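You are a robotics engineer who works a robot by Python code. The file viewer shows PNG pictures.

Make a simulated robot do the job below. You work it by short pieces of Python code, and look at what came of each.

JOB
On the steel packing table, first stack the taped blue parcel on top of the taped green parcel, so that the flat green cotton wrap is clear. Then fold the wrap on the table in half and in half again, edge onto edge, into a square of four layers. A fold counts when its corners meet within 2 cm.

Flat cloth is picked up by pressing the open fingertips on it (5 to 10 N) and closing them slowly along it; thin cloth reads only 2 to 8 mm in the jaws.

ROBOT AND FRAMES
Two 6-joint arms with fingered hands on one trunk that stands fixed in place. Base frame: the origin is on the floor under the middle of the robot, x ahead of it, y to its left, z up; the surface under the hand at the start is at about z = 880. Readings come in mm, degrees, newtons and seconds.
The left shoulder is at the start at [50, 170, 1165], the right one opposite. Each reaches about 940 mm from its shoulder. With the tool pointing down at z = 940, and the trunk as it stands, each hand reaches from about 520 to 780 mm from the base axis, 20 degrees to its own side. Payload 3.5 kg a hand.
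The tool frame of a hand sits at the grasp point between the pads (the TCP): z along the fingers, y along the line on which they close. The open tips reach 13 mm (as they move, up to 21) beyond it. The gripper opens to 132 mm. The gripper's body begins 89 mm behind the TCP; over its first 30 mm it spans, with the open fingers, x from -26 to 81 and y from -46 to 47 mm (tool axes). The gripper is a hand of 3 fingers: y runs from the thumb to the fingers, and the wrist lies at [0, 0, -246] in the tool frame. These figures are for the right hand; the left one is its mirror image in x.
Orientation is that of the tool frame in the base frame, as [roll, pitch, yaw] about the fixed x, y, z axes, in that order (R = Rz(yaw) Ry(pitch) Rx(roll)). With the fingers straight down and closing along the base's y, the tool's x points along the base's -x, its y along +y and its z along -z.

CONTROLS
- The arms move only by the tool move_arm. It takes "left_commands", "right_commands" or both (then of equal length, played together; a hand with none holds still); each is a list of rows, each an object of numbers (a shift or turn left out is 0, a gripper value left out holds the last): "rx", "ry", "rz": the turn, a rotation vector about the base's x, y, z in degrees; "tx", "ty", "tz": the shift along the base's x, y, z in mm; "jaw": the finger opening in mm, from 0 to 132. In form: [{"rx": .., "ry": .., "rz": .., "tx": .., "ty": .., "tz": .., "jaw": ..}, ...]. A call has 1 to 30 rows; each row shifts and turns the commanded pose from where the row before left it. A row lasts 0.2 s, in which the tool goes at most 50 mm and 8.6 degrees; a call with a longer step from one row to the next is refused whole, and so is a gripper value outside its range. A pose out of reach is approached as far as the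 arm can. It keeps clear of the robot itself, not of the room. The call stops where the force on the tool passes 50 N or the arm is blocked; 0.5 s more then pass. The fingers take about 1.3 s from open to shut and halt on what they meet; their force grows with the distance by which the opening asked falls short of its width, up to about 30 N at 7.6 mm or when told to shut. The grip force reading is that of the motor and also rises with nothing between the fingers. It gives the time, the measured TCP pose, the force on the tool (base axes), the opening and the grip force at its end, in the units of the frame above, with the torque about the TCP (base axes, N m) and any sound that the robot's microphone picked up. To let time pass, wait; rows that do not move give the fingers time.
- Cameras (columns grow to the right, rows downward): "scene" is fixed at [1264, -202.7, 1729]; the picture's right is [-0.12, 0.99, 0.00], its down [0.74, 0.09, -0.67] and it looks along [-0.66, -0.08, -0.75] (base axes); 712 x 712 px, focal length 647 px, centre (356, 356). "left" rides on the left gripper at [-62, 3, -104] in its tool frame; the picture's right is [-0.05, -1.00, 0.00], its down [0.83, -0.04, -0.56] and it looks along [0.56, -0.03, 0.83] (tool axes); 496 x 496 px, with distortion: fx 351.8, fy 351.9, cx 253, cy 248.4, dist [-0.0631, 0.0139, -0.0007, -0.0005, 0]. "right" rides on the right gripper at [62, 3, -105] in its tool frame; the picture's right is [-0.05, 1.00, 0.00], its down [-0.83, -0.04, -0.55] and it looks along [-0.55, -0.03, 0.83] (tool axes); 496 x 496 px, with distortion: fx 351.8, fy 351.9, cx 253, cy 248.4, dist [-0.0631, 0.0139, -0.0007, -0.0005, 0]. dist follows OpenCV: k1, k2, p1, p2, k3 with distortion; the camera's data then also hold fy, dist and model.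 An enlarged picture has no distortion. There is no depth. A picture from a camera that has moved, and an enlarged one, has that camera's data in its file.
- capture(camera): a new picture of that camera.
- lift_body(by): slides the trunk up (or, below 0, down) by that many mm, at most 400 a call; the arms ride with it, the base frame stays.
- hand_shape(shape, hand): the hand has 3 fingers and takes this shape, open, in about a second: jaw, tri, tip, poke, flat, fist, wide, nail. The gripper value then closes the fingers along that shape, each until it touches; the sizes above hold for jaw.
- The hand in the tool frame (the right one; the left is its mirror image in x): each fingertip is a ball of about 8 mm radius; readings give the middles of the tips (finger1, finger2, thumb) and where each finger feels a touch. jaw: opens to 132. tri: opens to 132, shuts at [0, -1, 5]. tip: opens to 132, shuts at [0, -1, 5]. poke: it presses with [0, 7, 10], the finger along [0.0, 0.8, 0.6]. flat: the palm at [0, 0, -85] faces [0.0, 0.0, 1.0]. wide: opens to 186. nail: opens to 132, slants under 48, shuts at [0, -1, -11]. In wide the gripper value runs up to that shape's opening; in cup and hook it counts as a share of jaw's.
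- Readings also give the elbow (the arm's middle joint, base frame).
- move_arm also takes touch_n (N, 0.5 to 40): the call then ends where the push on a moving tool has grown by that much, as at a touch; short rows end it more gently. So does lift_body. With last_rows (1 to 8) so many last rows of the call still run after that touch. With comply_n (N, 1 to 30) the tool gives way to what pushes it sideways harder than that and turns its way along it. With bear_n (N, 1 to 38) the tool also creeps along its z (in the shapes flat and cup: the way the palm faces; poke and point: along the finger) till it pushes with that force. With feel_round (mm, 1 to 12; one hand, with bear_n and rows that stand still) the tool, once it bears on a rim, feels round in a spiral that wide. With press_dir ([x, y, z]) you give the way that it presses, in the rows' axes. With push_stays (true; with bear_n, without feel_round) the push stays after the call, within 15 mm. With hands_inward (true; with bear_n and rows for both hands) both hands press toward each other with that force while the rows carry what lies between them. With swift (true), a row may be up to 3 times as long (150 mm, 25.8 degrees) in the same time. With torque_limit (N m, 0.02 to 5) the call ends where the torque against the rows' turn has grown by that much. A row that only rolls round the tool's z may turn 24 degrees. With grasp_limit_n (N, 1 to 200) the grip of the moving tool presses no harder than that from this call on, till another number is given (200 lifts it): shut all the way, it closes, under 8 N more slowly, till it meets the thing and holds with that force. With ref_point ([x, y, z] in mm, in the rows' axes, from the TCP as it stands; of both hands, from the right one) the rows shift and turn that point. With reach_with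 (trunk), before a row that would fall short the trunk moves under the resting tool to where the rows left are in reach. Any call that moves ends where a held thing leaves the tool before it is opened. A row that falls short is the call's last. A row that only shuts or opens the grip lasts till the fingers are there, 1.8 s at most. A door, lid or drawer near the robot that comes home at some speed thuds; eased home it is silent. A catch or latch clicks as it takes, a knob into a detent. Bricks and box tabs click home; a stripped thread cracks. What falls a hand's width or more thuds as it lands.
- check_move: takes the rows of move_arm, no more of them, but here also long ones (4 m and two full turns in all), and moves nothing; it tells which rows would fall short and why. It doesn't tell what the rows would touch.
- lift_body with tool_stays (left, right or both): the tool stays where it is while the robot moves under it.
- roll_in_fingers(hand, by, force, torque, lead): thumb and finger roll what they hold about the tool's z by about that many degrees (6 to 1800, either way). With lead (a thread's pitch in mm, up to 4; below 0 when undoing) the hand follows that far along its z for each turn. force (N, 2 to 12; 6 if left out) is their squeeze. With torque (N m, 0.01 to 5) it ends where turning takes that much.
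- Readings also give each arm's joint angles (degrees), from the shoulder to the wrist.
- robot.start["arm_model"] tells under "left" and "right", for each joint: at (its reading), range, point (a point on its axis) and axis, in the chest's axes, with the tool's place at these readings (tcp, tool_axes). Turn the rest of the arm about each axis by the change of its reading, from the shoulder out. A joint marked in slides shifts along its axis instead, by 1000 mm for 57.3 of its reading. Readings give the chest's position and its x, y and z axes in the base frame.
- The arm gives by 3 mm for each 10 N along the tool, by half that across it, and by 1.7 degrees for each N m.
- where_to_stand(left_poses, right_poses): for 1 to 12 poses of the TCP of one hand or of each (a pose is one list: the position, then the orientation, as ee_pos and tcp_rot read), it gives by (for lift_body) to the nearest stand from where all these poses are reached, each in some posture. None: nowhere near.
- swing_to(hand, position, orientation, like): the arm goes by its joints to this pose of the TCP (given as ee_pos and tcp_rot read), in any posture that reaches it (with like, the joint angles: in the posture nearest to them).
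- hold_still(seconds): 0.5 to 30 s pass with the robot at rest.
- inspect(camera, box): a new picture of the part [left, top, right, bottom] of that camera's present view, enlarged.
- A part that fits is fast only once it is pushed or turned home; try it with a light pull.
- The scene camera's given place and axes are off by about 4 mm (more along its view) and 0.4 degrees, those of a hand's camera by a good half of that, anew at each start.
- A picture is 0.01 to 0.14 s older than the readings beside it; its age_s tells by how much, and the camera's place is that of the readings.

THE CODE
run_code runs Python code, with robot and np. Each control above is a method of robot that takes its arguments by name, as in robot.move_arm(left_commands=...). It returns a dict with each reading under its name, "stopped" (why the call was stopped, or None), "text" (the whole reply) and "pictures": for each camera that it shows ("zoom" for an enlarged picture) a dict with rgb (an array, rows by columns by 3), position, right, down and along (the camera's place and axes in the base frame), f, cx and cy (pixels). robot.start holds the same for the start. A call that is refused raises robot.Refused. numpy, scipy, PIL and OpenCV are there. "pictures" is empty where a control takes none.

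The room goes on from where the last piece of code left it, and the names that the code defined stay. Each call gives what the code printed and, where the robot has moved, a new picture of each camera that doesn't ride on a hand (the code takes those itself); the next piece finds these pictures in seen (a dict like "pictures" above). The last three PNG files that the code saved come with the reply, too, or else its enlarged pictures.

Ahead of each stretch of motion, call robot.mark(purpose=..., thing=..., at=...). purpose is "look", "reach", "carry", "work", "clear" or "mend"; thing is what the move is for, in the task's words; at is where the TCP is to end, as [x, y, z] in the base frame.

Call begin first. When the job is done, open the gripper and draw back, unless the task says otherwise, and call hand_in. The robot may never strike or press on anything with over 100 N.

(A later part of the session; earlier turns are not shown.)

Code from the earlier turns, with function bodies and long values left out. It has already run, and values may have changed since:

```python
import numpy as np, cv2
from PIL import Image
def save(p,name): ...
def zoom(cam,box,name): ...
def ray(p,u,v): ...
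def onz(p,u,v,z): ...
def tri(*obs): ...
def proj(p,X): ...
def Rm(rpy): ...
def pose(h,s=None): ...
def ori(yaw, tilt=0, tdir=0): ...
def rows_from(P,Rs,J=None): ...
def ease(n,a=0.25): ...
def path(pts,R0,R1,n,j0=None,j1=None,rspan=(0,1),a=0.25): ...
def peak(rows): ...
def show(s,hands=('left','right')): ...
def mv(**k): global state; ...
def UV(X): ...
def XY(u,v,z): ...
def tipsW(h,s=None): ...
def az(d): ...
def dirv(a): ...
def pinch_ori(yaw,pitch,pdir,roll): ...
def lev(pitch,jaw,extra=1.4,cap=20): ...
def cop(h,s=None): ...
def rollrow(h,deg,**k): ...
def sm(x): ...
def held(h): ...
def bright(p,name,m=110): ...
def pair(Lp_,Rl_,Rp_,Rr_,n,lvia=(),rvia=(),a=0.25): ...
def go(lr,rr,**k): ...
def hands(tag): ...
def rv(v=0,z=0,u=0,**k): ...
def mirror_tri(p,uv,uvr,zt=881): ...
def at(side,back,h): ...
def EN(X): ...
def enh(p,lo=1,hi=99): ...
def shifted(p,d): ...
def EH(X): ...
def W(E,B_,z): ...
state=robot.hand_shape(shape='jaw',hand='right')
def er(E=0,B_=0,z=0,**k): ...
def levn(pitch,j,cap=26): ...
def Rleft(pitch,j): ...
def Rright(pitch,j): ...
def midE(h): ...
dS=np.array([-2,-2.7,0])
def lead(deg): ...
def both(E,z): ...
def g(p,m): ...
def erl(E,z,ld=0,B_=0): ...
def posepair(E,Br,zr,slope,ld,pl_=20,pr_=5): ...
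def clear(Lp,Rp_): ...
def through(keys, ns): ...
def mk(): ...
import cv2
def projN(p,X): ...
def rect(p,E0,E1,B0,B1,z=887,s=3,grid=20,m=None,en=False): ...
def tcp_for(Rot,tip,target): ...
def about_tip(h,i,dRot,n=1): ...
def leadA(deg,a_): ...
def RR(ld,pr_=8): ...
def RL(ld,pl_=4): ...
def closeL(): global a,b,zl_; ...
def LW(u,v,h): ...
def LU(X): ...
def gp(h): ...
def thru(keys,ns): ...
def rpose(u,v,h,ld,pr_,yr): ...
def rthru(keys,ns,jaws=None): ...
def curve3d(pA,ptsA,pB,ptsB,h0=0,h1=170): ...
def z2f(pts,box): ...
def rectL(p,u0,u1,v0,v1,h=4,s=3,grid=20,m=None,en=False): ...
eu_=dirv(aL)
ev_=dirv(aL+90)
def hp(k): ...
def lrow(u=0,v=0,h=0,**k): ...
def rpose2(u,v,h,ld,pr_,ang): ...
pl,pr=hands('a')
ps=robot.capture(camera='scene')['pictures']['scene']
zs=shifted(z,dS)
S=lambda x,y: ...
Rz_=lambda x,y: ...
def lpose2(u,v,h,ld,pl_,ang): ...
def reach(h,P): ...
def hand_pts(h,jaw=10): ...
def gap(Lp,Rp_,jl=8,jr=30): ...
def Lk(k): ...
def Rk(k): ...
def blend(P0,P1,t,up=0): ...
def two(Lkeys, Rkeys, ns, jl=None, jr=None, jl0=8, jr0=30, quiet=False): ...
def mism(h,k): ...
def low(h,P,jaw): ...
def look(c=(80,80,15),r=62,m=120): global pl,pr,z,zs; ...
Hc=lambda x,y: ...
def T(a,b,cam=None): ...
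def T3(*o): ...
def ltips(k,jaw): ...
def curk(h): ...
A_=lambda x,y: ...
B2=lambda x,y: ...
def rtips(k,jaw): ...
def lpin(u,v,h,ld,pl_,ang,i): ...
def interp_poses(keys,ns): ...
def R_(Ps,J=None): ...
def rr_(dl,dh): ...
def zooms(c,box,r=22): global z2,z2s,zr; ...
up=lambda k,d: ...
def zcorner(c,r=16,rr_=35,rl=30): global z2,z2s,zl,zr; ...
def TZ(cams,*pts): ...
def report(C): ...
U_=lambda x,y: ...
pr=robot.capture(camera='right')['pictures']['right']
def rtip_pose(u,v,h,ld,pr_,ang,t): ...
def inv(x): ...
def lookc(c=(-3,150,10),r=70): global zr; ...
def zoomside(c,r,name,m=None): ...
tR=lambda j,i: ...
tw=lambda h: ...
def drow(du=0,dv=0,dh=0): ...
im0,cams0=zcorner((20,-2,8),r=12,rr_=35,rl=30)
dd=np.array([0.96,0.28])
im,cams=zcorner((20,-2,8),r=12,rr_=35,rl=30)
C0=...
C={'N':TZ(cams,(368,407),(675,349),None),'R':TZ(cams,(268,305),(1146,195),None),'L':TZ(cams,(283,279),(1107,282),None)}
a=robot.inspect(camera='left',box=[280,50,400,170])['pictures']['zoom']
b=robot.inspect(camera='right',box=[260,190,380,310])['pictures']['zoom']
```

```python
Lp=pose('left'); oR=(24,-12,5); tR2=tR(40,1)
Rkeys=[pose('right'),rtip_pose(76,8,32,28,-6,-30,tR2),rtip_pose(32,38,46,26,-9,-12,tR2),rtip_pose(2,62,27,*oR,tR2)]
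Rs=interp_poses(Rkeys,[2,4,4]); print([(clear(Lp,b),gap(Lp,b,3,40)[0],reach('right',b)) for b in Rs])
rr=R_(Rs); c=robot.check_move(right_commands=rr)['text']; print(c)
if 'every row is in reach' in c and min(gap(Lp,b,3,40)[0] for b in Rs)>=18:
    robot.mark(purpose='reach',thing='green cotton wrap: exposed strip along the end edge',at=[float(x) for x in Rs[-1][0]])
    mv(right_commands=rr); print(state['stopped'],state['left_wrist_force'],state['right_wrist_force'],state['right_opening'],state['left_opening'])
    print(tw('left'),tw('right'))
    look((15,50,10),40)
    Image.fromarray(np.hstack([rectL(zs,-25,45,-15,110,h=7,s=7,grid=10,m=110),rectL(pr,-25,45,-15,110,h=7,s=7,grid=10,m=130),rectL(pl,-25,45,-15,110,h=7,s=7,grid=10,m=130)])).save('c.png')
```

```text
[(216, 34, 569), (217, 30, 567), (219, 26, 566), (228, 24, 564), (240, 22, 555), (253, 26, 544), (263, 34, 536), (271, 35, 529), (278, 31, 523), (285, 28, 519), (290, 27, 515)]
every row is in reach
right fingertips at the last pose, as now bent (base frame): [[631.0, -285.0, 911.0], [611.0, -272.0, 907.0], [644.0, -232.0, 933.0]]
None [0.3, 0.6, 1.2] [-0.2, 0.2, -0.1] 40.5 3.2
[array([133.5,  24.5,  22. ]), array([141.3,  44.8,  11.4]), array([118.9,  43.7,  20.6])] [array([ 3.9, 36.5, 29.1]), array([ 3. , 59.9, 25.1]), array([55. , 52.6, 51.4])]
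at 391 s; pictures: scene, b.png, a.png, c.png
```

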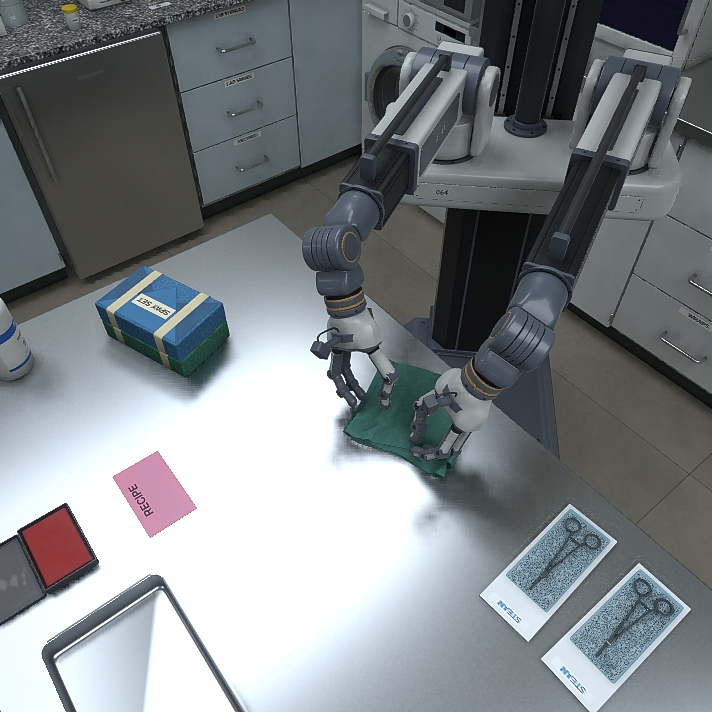

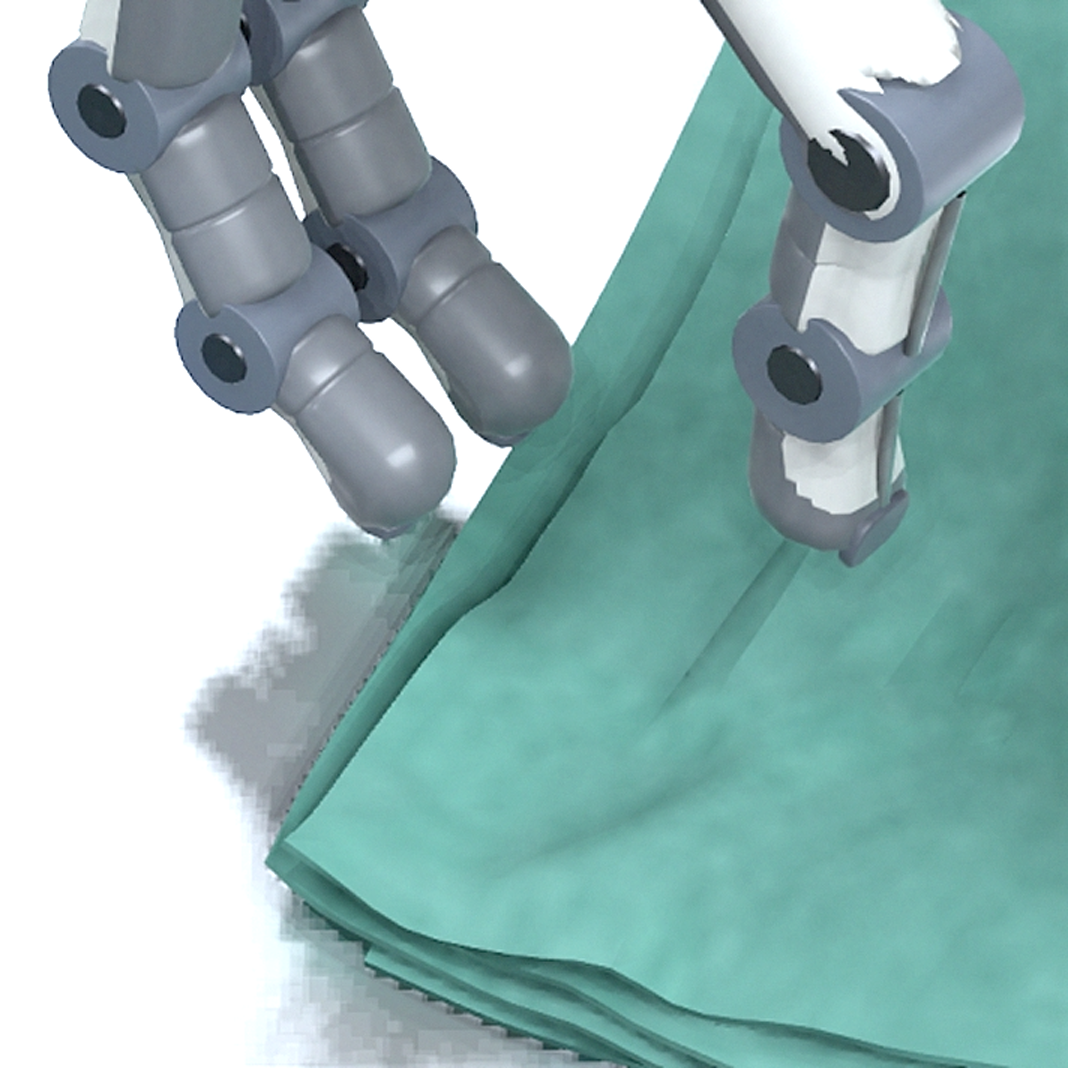

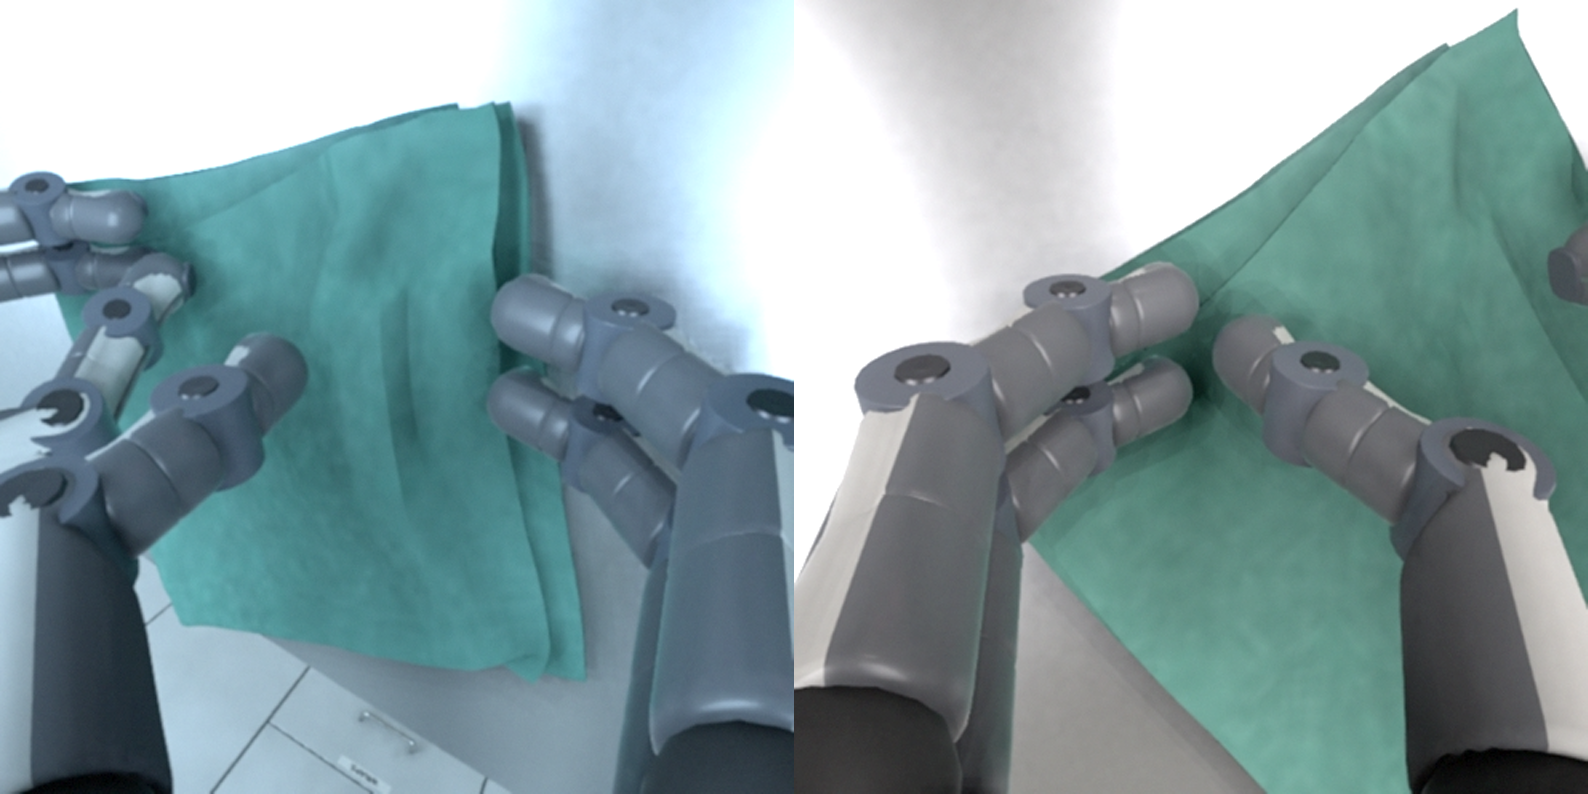

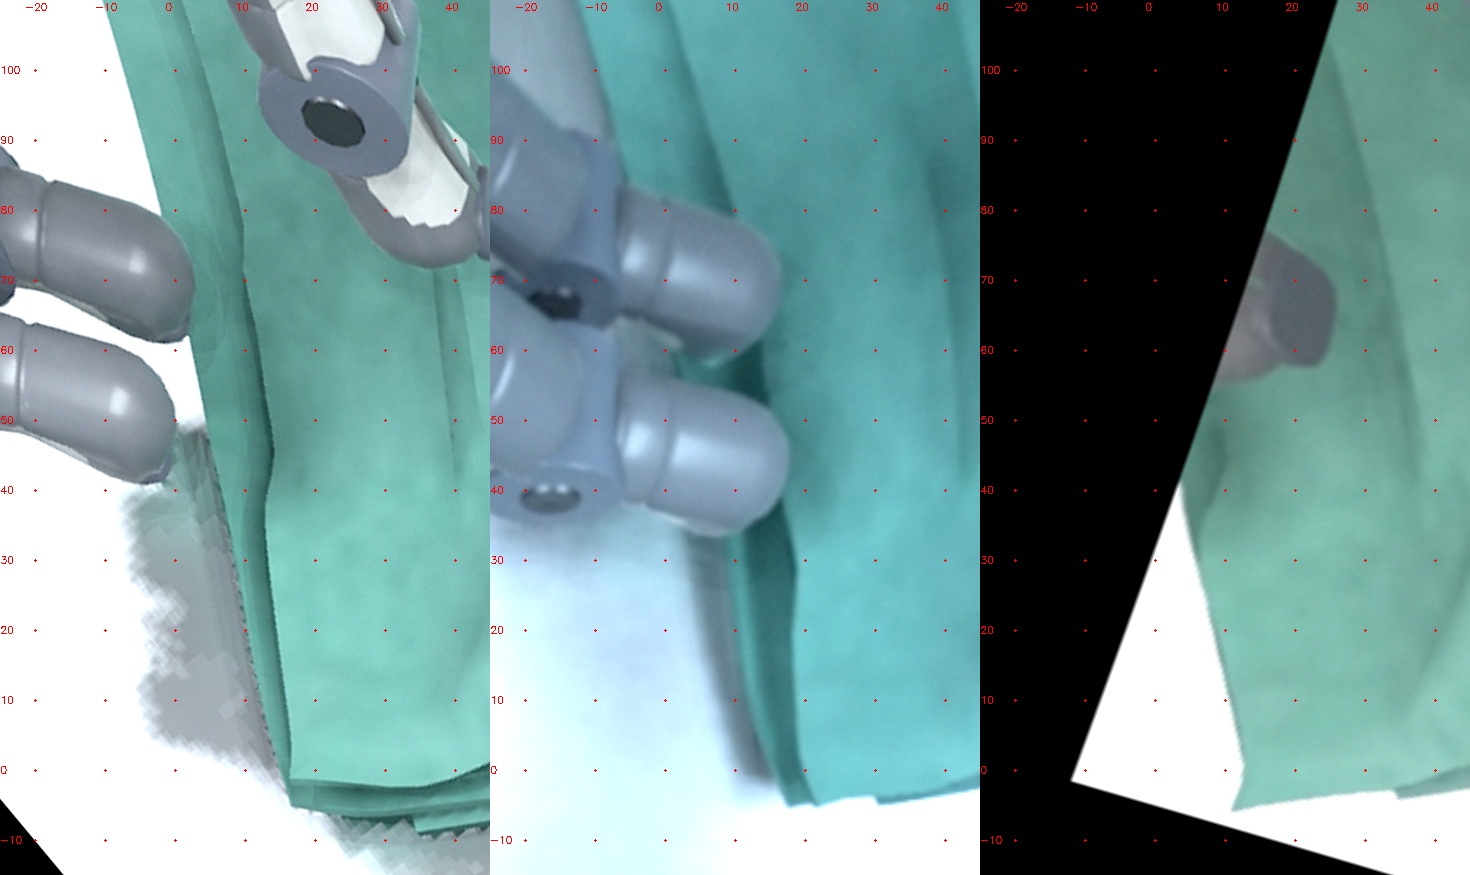

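```python
im,cams=zcorner((23,-3,8),r=10,rr_=30,rl=30); Image.fromarray(im).save('c.png')
im2,cams2=zcorner((-18,160,8),r=10,rr_=25,rl=30); Image.fromarray(im2[:,:1200]).save('a.png')
```

```text
at 391 s; pictures: c.png, a.png
```

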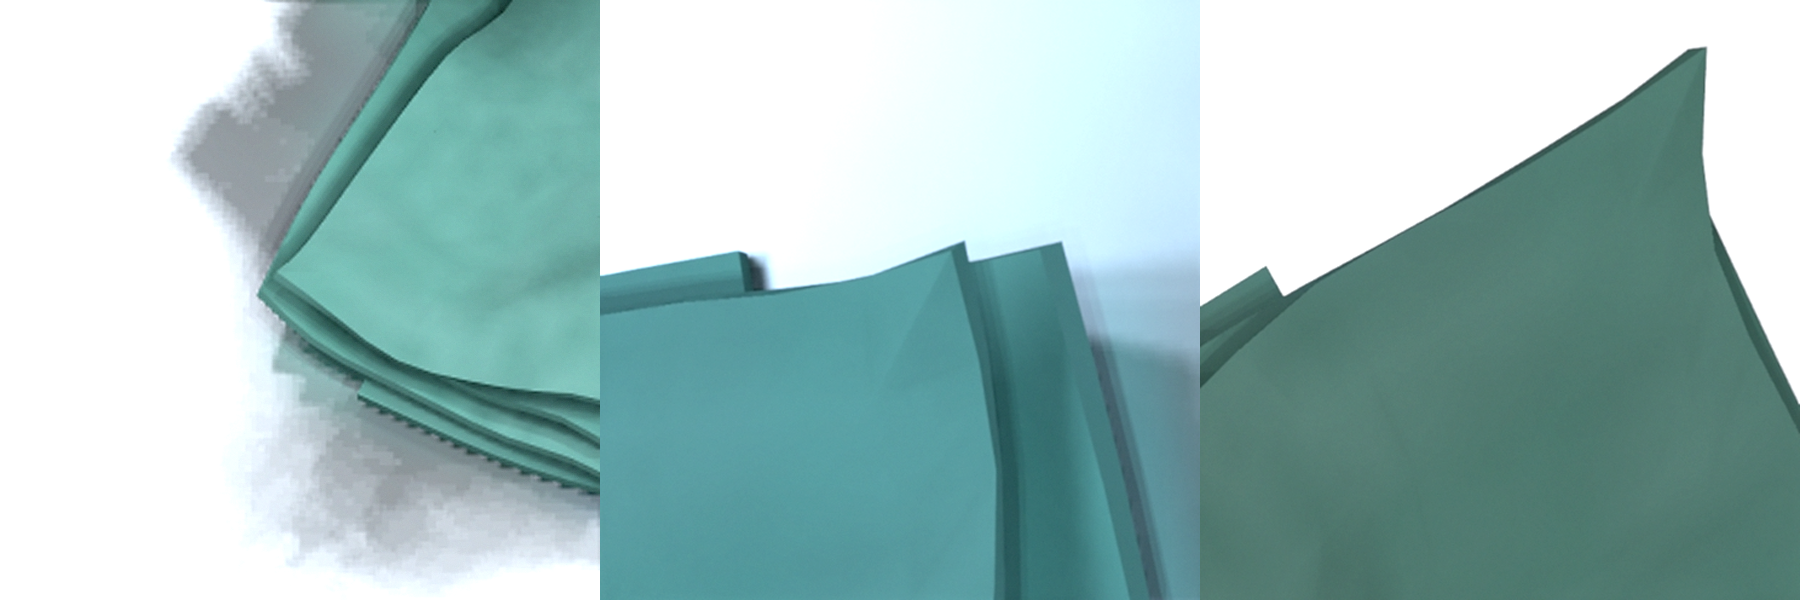

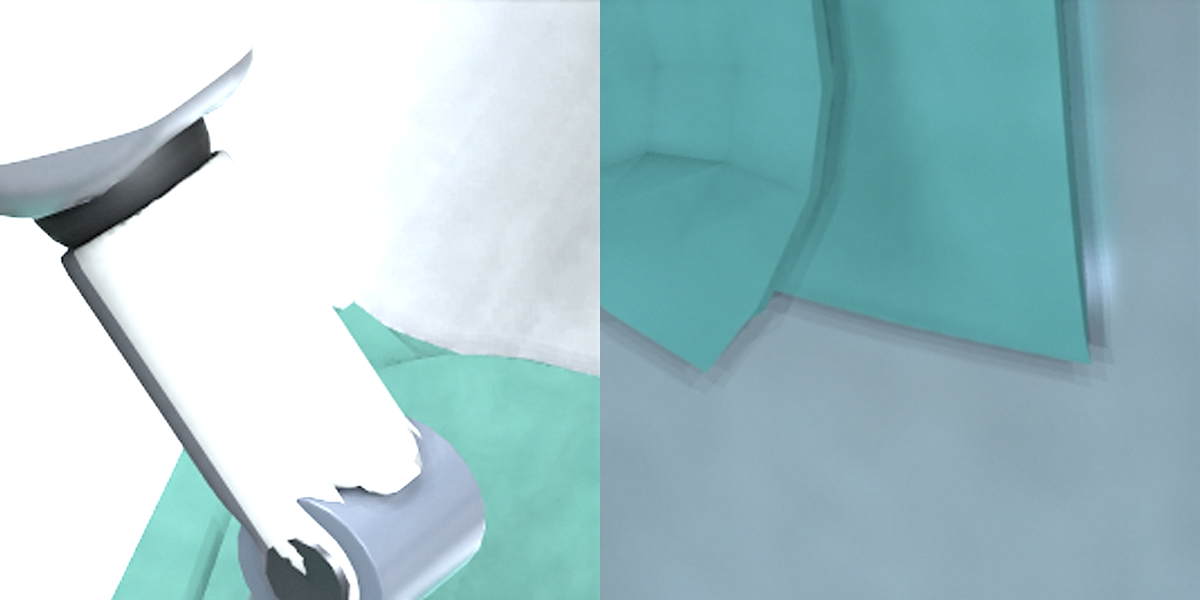

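```python
C={'N':TZ(cams,(358,395),(742,253),(1267,268)),'R':TZ(cams,(258,293),(1053,246),None),'L':TZ(cams,(276,272),(958,246),(1699,49))}; report(C)
for nm,a,b,c in (('N',(358,395),(742,253),(1267,268)),('L',(276,272),(958,246),(1699,49))): print(nm,TZ(cams,a,b,None),TZ(cams,a,None,c),TZ(cams,None,b,c))
G=TZ(cams2,(355,302),(708,371),None); print('G',G)
s_=cams2[1]['rgb'].shape[0]/600
for h in (3,5,7): X=LU(onz(cams2[1],(1089-600)*s_,362*s_,880.5+h)); print('cR',X.round(1),np.linalg.norm(X-G[0]).round(1))
```

```text
N (array([31.8, -5.6,  2.5]), [1.2, 0.1, 1.2])
R (array([17.2, -5.3,  7.9]), [0.1, 0.1])
L (array([19. , -4.6, 14.5]), [0.9, 0.0, 0.9])
{'NR': 15.6, 'NL': 17.6, 'RL': 6.9}
N (array([32.3, -5.7,  1. ]), [0.1, 0.1]) (array([31.7, -5.6,  2.3]), [1.2, 1.2]) (array([31.4, -5.2,  3.7]), [0.2, 0.2])
L (array([19.4, -4.7, 13.3]), [0.0, 0.0]) (array([19.1, -4.6, 14.5]), [0.9, 0.9]) (array([18.7, -4.3, 15.3]), [0.2, 0.2])
G (array([-10.3, 159.2,  15.5]), [0.8, 0.8])
cR [-26.1 165.1   3. ] 21.0
cR [-26.1 162.9   5. ] 19.3
cR [-26.  160.8   7. ] 17.9
at 391 s; pictures: none, as the robot has not moved
```

```python
cc=proj(pr,LW(5,150,10)); r=55
zq=robot.inspect(camera='right',box=[int(cc[0]-r),int(cc[1]-r),int(cc[0]+r),int(cc[1]+r)])['pictures']['zoom']
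a=zq['rgb'][...,1].astype(float); lo,hi=np.percentile(a,0.5),np.percentile(a,99.5)
Image.fromarray(cv2.resize((np.clip((a-lo)/(hi-lo),0,1)*255).astype(np.uint8),(1000,1000),interpolation=cv2.INTER_CUBIC)[::-1,::-1]).save('a.png')
cc=proj(shifted(ps,dS),LW(5,160,10)); r=12
z3=robot.inspect(camera='scene',box=[int(cc[0]-r),int(cc[1]-r),int(cc[0]+r),int(cc[1]+r)])['pictures']['zoom']; z3s=shifted(z3,dS)
Image.fromarray(cv2.resize(g(z3,130),(1000,1000),interpolation=cv2.INTER_CUBIC)).save('b.png')
Image.fromarray(np.hstack([rectL(z3s,-40,50,120,200,h=10,s=8,grid=10,m=130),rectL(zq,-40,50,120,200,h=10,s=8,grid=10,m=150)])).save('c.png')
print(LU(pr['position']))
```

```text
[-22.1   6.8 147.9]
at 391 s; pictures: a.png, b.png, c.png
```

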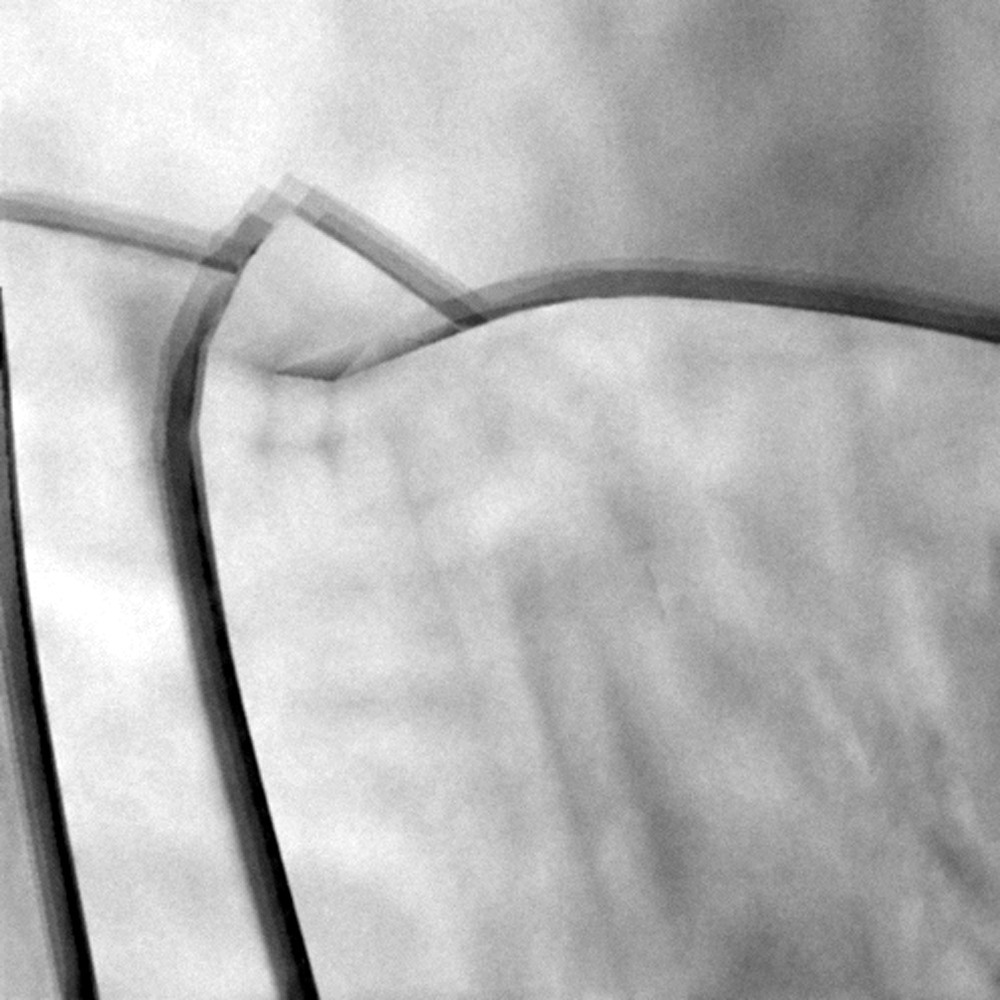

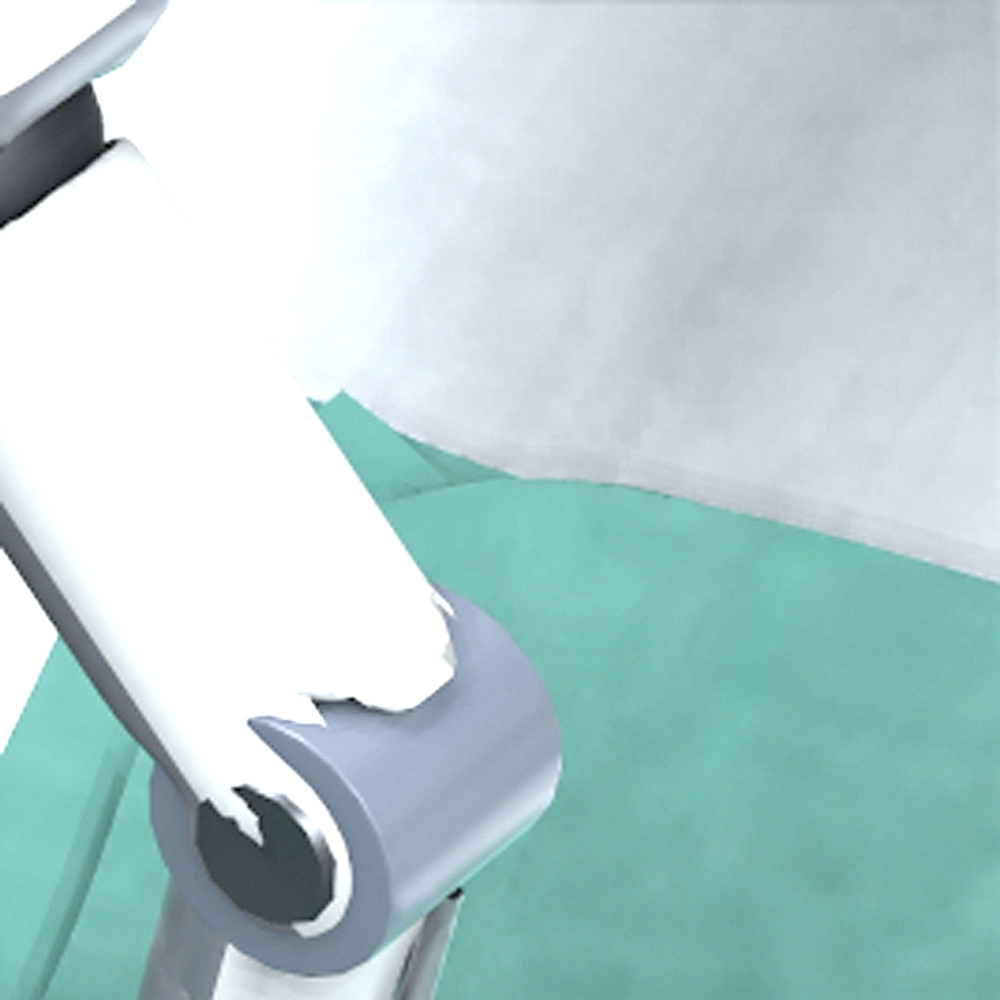

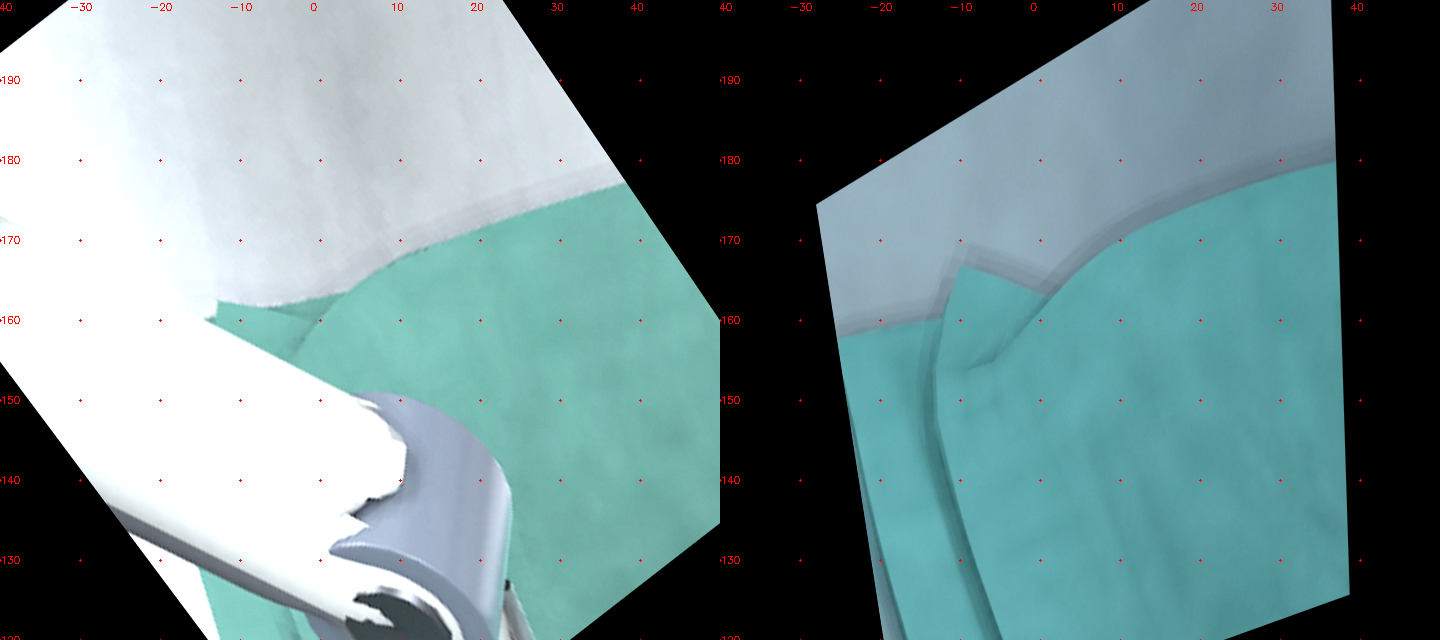

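```python
Lp=pose('left'); oR=(22,-16,0); tR2=tR(40,1)
Rkeys=[pose('right'),rtip_pose(-1,110,38,23,-14,2,tR2),rtip_pose(-4.5,153,28,*oR,tR2)]
Rs=interp_poses(Rkeys,[3,4]); print([(clear(Lp,b),gap(Lp,b,3,40)[0],reach('right',b)) for b in Rs])
rr=R_(Rs); c=robot.check_move(right_commands=rr)['text']; print(c)
Rend=rtip_pose(-16,157,11,*oR,tR2); print(robot.check_move(right_commands=R_(Rs+[Rend]))['text'])
if 'every row is in reach' in c and min(gap(Lp,b,3,40)[0] for b in Rs)>=18:
    robot.mark(purpose='reach',thing='green cotton wrap: upper crease corner',at=[float(x) for x in Rs[-1][0]])
    mv(right_commands=rr); print(state['stopped'],state['left_wrist_force'],state['right_wrist_force'],state['right_opening'],state['left_opening'],state['right_joint angles'])
    print(tw('left'),tw('right'))
    look((0,150,10),30)
    Image.fromarray(np.hstack([rectL(zs,-40,40,110,190,h=10,s=8,grid=10,m=110),rectL(pr,-40,40,110,190,h=10,s=8,grid=10,m=130)])).save('c.png')
```

```text
[(288, 24, 517), (281, 22, 494), (274, 25, 474), (266, 31, 456), (260, 38, 442), (253, 46, 428), (246, 54, 416), (239, 61, 406)]
right hand would fall short: row 6, 7 (row 6: joint 3 at its end (1 is at the shoulder); short by 9.0 mm and 1.0 degrees; the last pose is in reach with the trunk moved by -150.0 mm; with reach_with the robot looks for a place from which the rows are in reach)
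right fingertips at the last pose, as now bent (base frame): [[545.0, -245.0, 915.0], [527.0, -231.0, 909.0], [563.0, -193.0, 934.0]]
right hand would fall short: row 6, 7, 8 (row 6: joint 3 at its end (1 is at the shoulder); short by 9.0 mm and 1.0 degrees; the last pose is in reach with the trunk moved by -200.0 mm; with reach_with the robot looks for a place from which the rows are in reach)
right fingertips at the last pose, as now bent (base frame): [[536.0, -253.0, 898.0], [517.0, -239.0, 892.0], [554.0, -201.0, 917.0]]
at 391 s; pictures: scene
```

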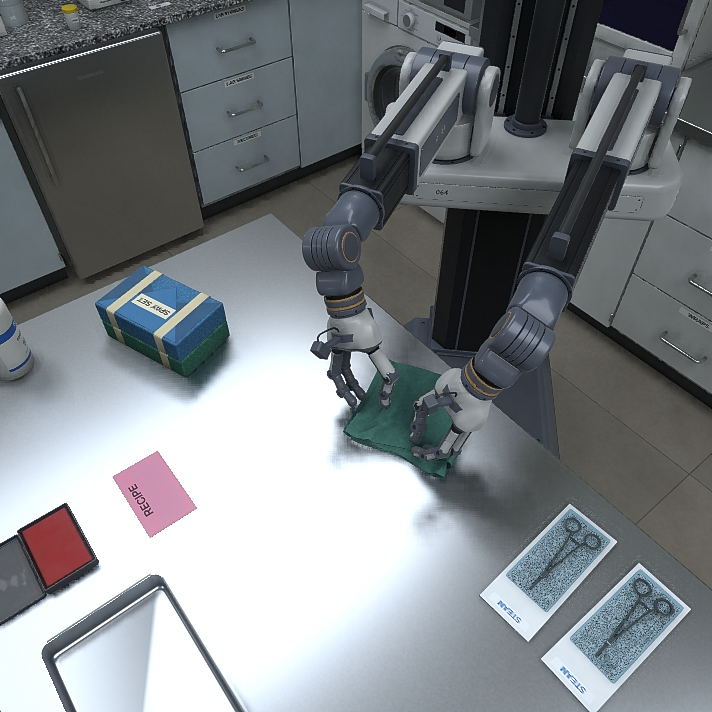

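```python
oR=(21,14,5); tR1=np.array(state['right_fingertips'][0])
Rkeys=[pose('right'),rtip_pose(-1,100,38,23,0,5,tR1),rtip_pose(-4.5,153,28,*oR,tR1)]
Rs=interp_poses(Rkeys,[3,4]); print([(clear(Lp,b),gap(Lp,b,3,40)[0],reach('right',b),low('right',b,40)[0]) for b in Rs])
rr=R_(Rs)
Rend=rtip_pose(-16,157,11,*oR,tR1); c=robot.check_move(right_commands=R_(Rs+[Rend]))['text']; print(c,[LU(Rend[0]+Rend[1].apply(t)).round(0) for t in state['right_fingertips']])
if 'every row is in reach' in c and min(gap(Lp,b,3,40)[0] for b in Rs)>=18:
    robot.mark(purpose='reach',thing='green cotton wrap: upper crease corner',at=[float(x) for x in Rs[-1][0]])
    mv(right_commands=rr); print(state['stopped'],state['left_wrist_force'],state['right_wrist_force'],state['right_opening'],state['left_opening'],state['right_joint angles'])
    print(tw('left'),tw('right'))
    look((0,150,10),30)
    Image.fromarray(np.hstack([rectL(zs,-40,40,110,190,h=10,s=8,grid=10,m=110),rectL(pr,-40,40,110,190,h=10,s=8,grid=10,m=130)])).save('c.png')
```

```text
[(288, 24, 517, 17.9), (287, 22, 510, 24.3), (286, 29, 506, 29.0), (285, 38, 506, 31.4), (282, 49, 505, 30.6), (279, 59, 507, 29.0), (276, 67, 510, 26.0), (272, 70, 516, 21.3)]
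every row is in reach
right fingertips at the last pose, as now bent (base frame): [[518.0, -240.0, 892.0], [496.0, -231.0, 898.0], [531.0, -188.0, 916.0]] [array([-16., 157.,  11.]), array([-21., 179.,  17.]), array([ 34., 172.,  35.])]
None [0.2, 0.0, 1.0] [0.7, 0.4, -0.1] 40.5 3.2 [15.8, 88.4, 0.0, 5.3, 23.0, -98.5, 99.1]
[array([133.5,  24.5,  21.8]), array([141.3,  44.8,  11.2]), array([118.9,  43.7,  20.4])] [array([ -6.2, 154. ,  29. ]), array([-11.1, 176.4,  34.9]), array([ 44.2, 169.6,  53.3])]
at 392 s; pictures: scene, b.png, a.png, c.png
```

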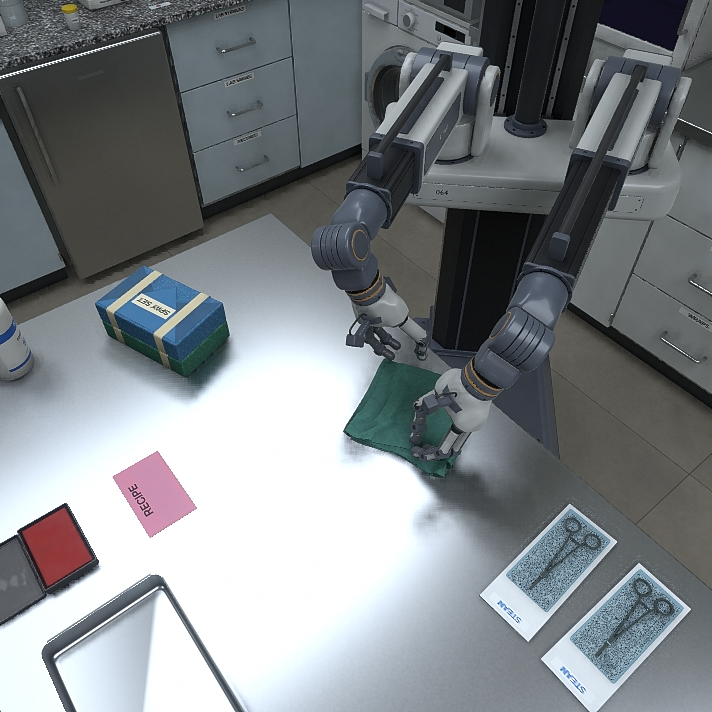

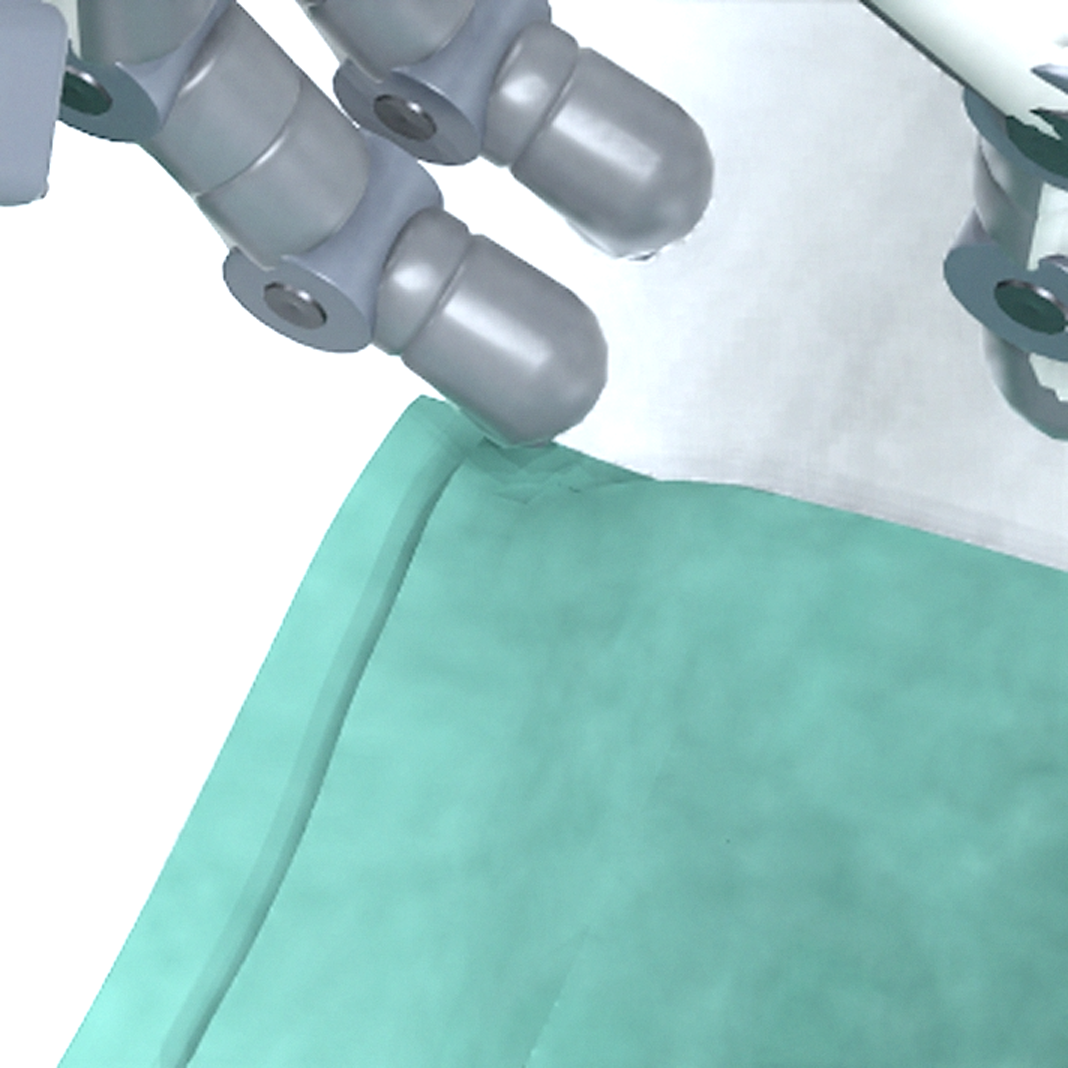

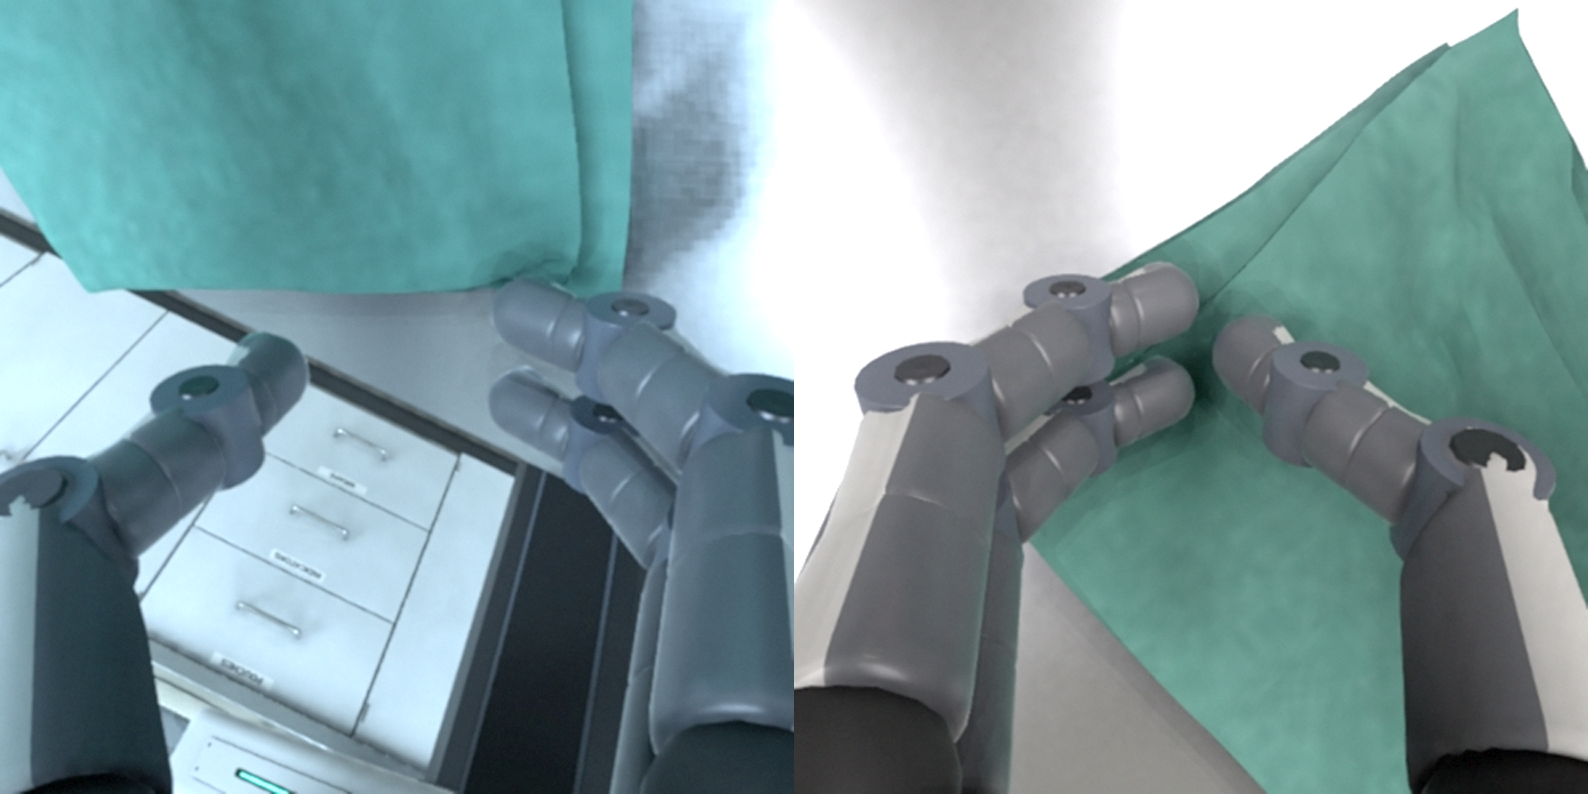

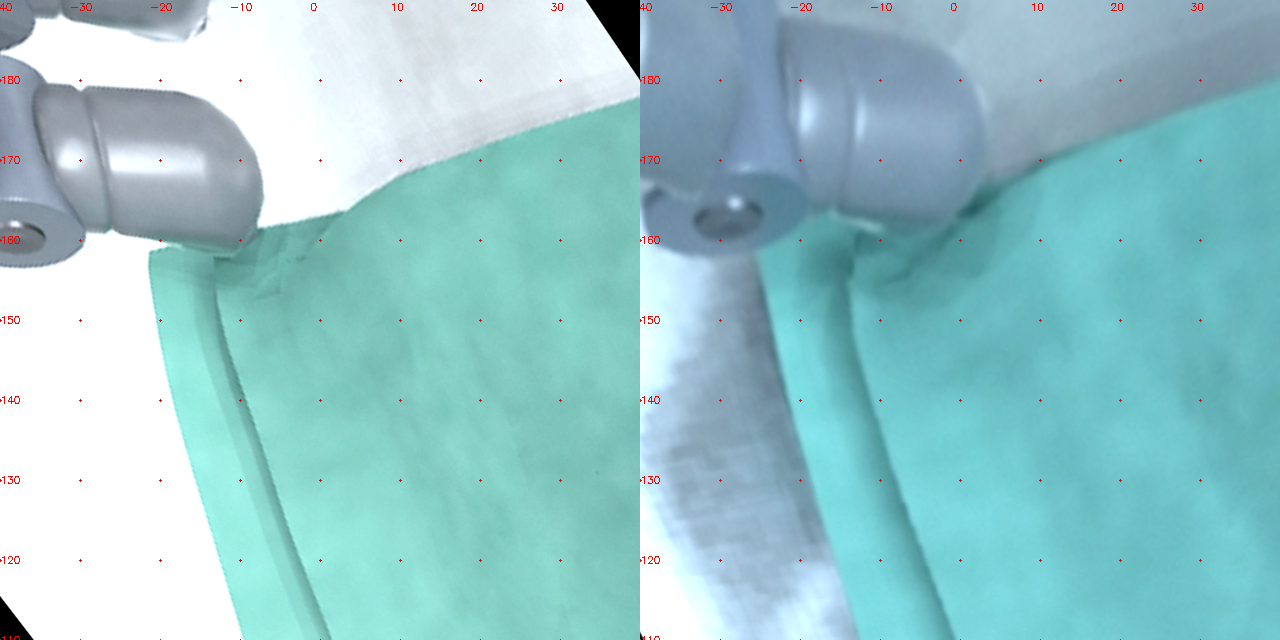

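```python
robot.mark(purpose='work',thing='green cotton wrap: hold the wrap down',at=[float(x) for x in pose('left')[0]])
mv(left_commands=[{}]*3,bear_n=5,push_stays=True,press_dir=[0,0,-1]); print(state['left_wrist_force'])
robot.mark(purpose='work',thing='green cotton wrap: stroke the upper crease corner onto the lower one',at=[float(x) for x in pose('right')[0]-eu_*9+ev_*3+[0,0,-18]])
mv(right_commands=[drow(0.6,-0.5,-4.5),drow(0.6,-0.5,-4.5),drow(0.3,-0.3,-3.5),drow(0,0,-1.5),{},{},{}],bear_n=1.8,press_dir=[0,0,-1]); print(state['right_wrist_force'],state['left_wrist_force'],state['right_opening'],state['left_opening'])
print(tw('left'),tw('right'))
look((0,150,10),30)
```

```text
[0.8, 0.4, 5.3]
[-0.3, -0.2, 1.0] [0.8, 1.2, 6.2] 40.0 2.8
[array([133.6,  26.3,  20.8]), array([140.3,  46.9,   9.6]), array([119. ,  45.5,  19.3])] [array([ -4.2, 153.7,  10.9]), array([ -9.2, 176.1,  16.8]), array([ 46.1, 169.3,  35.2])]
at 395 s; pictures: scene, b.png, a.png
```

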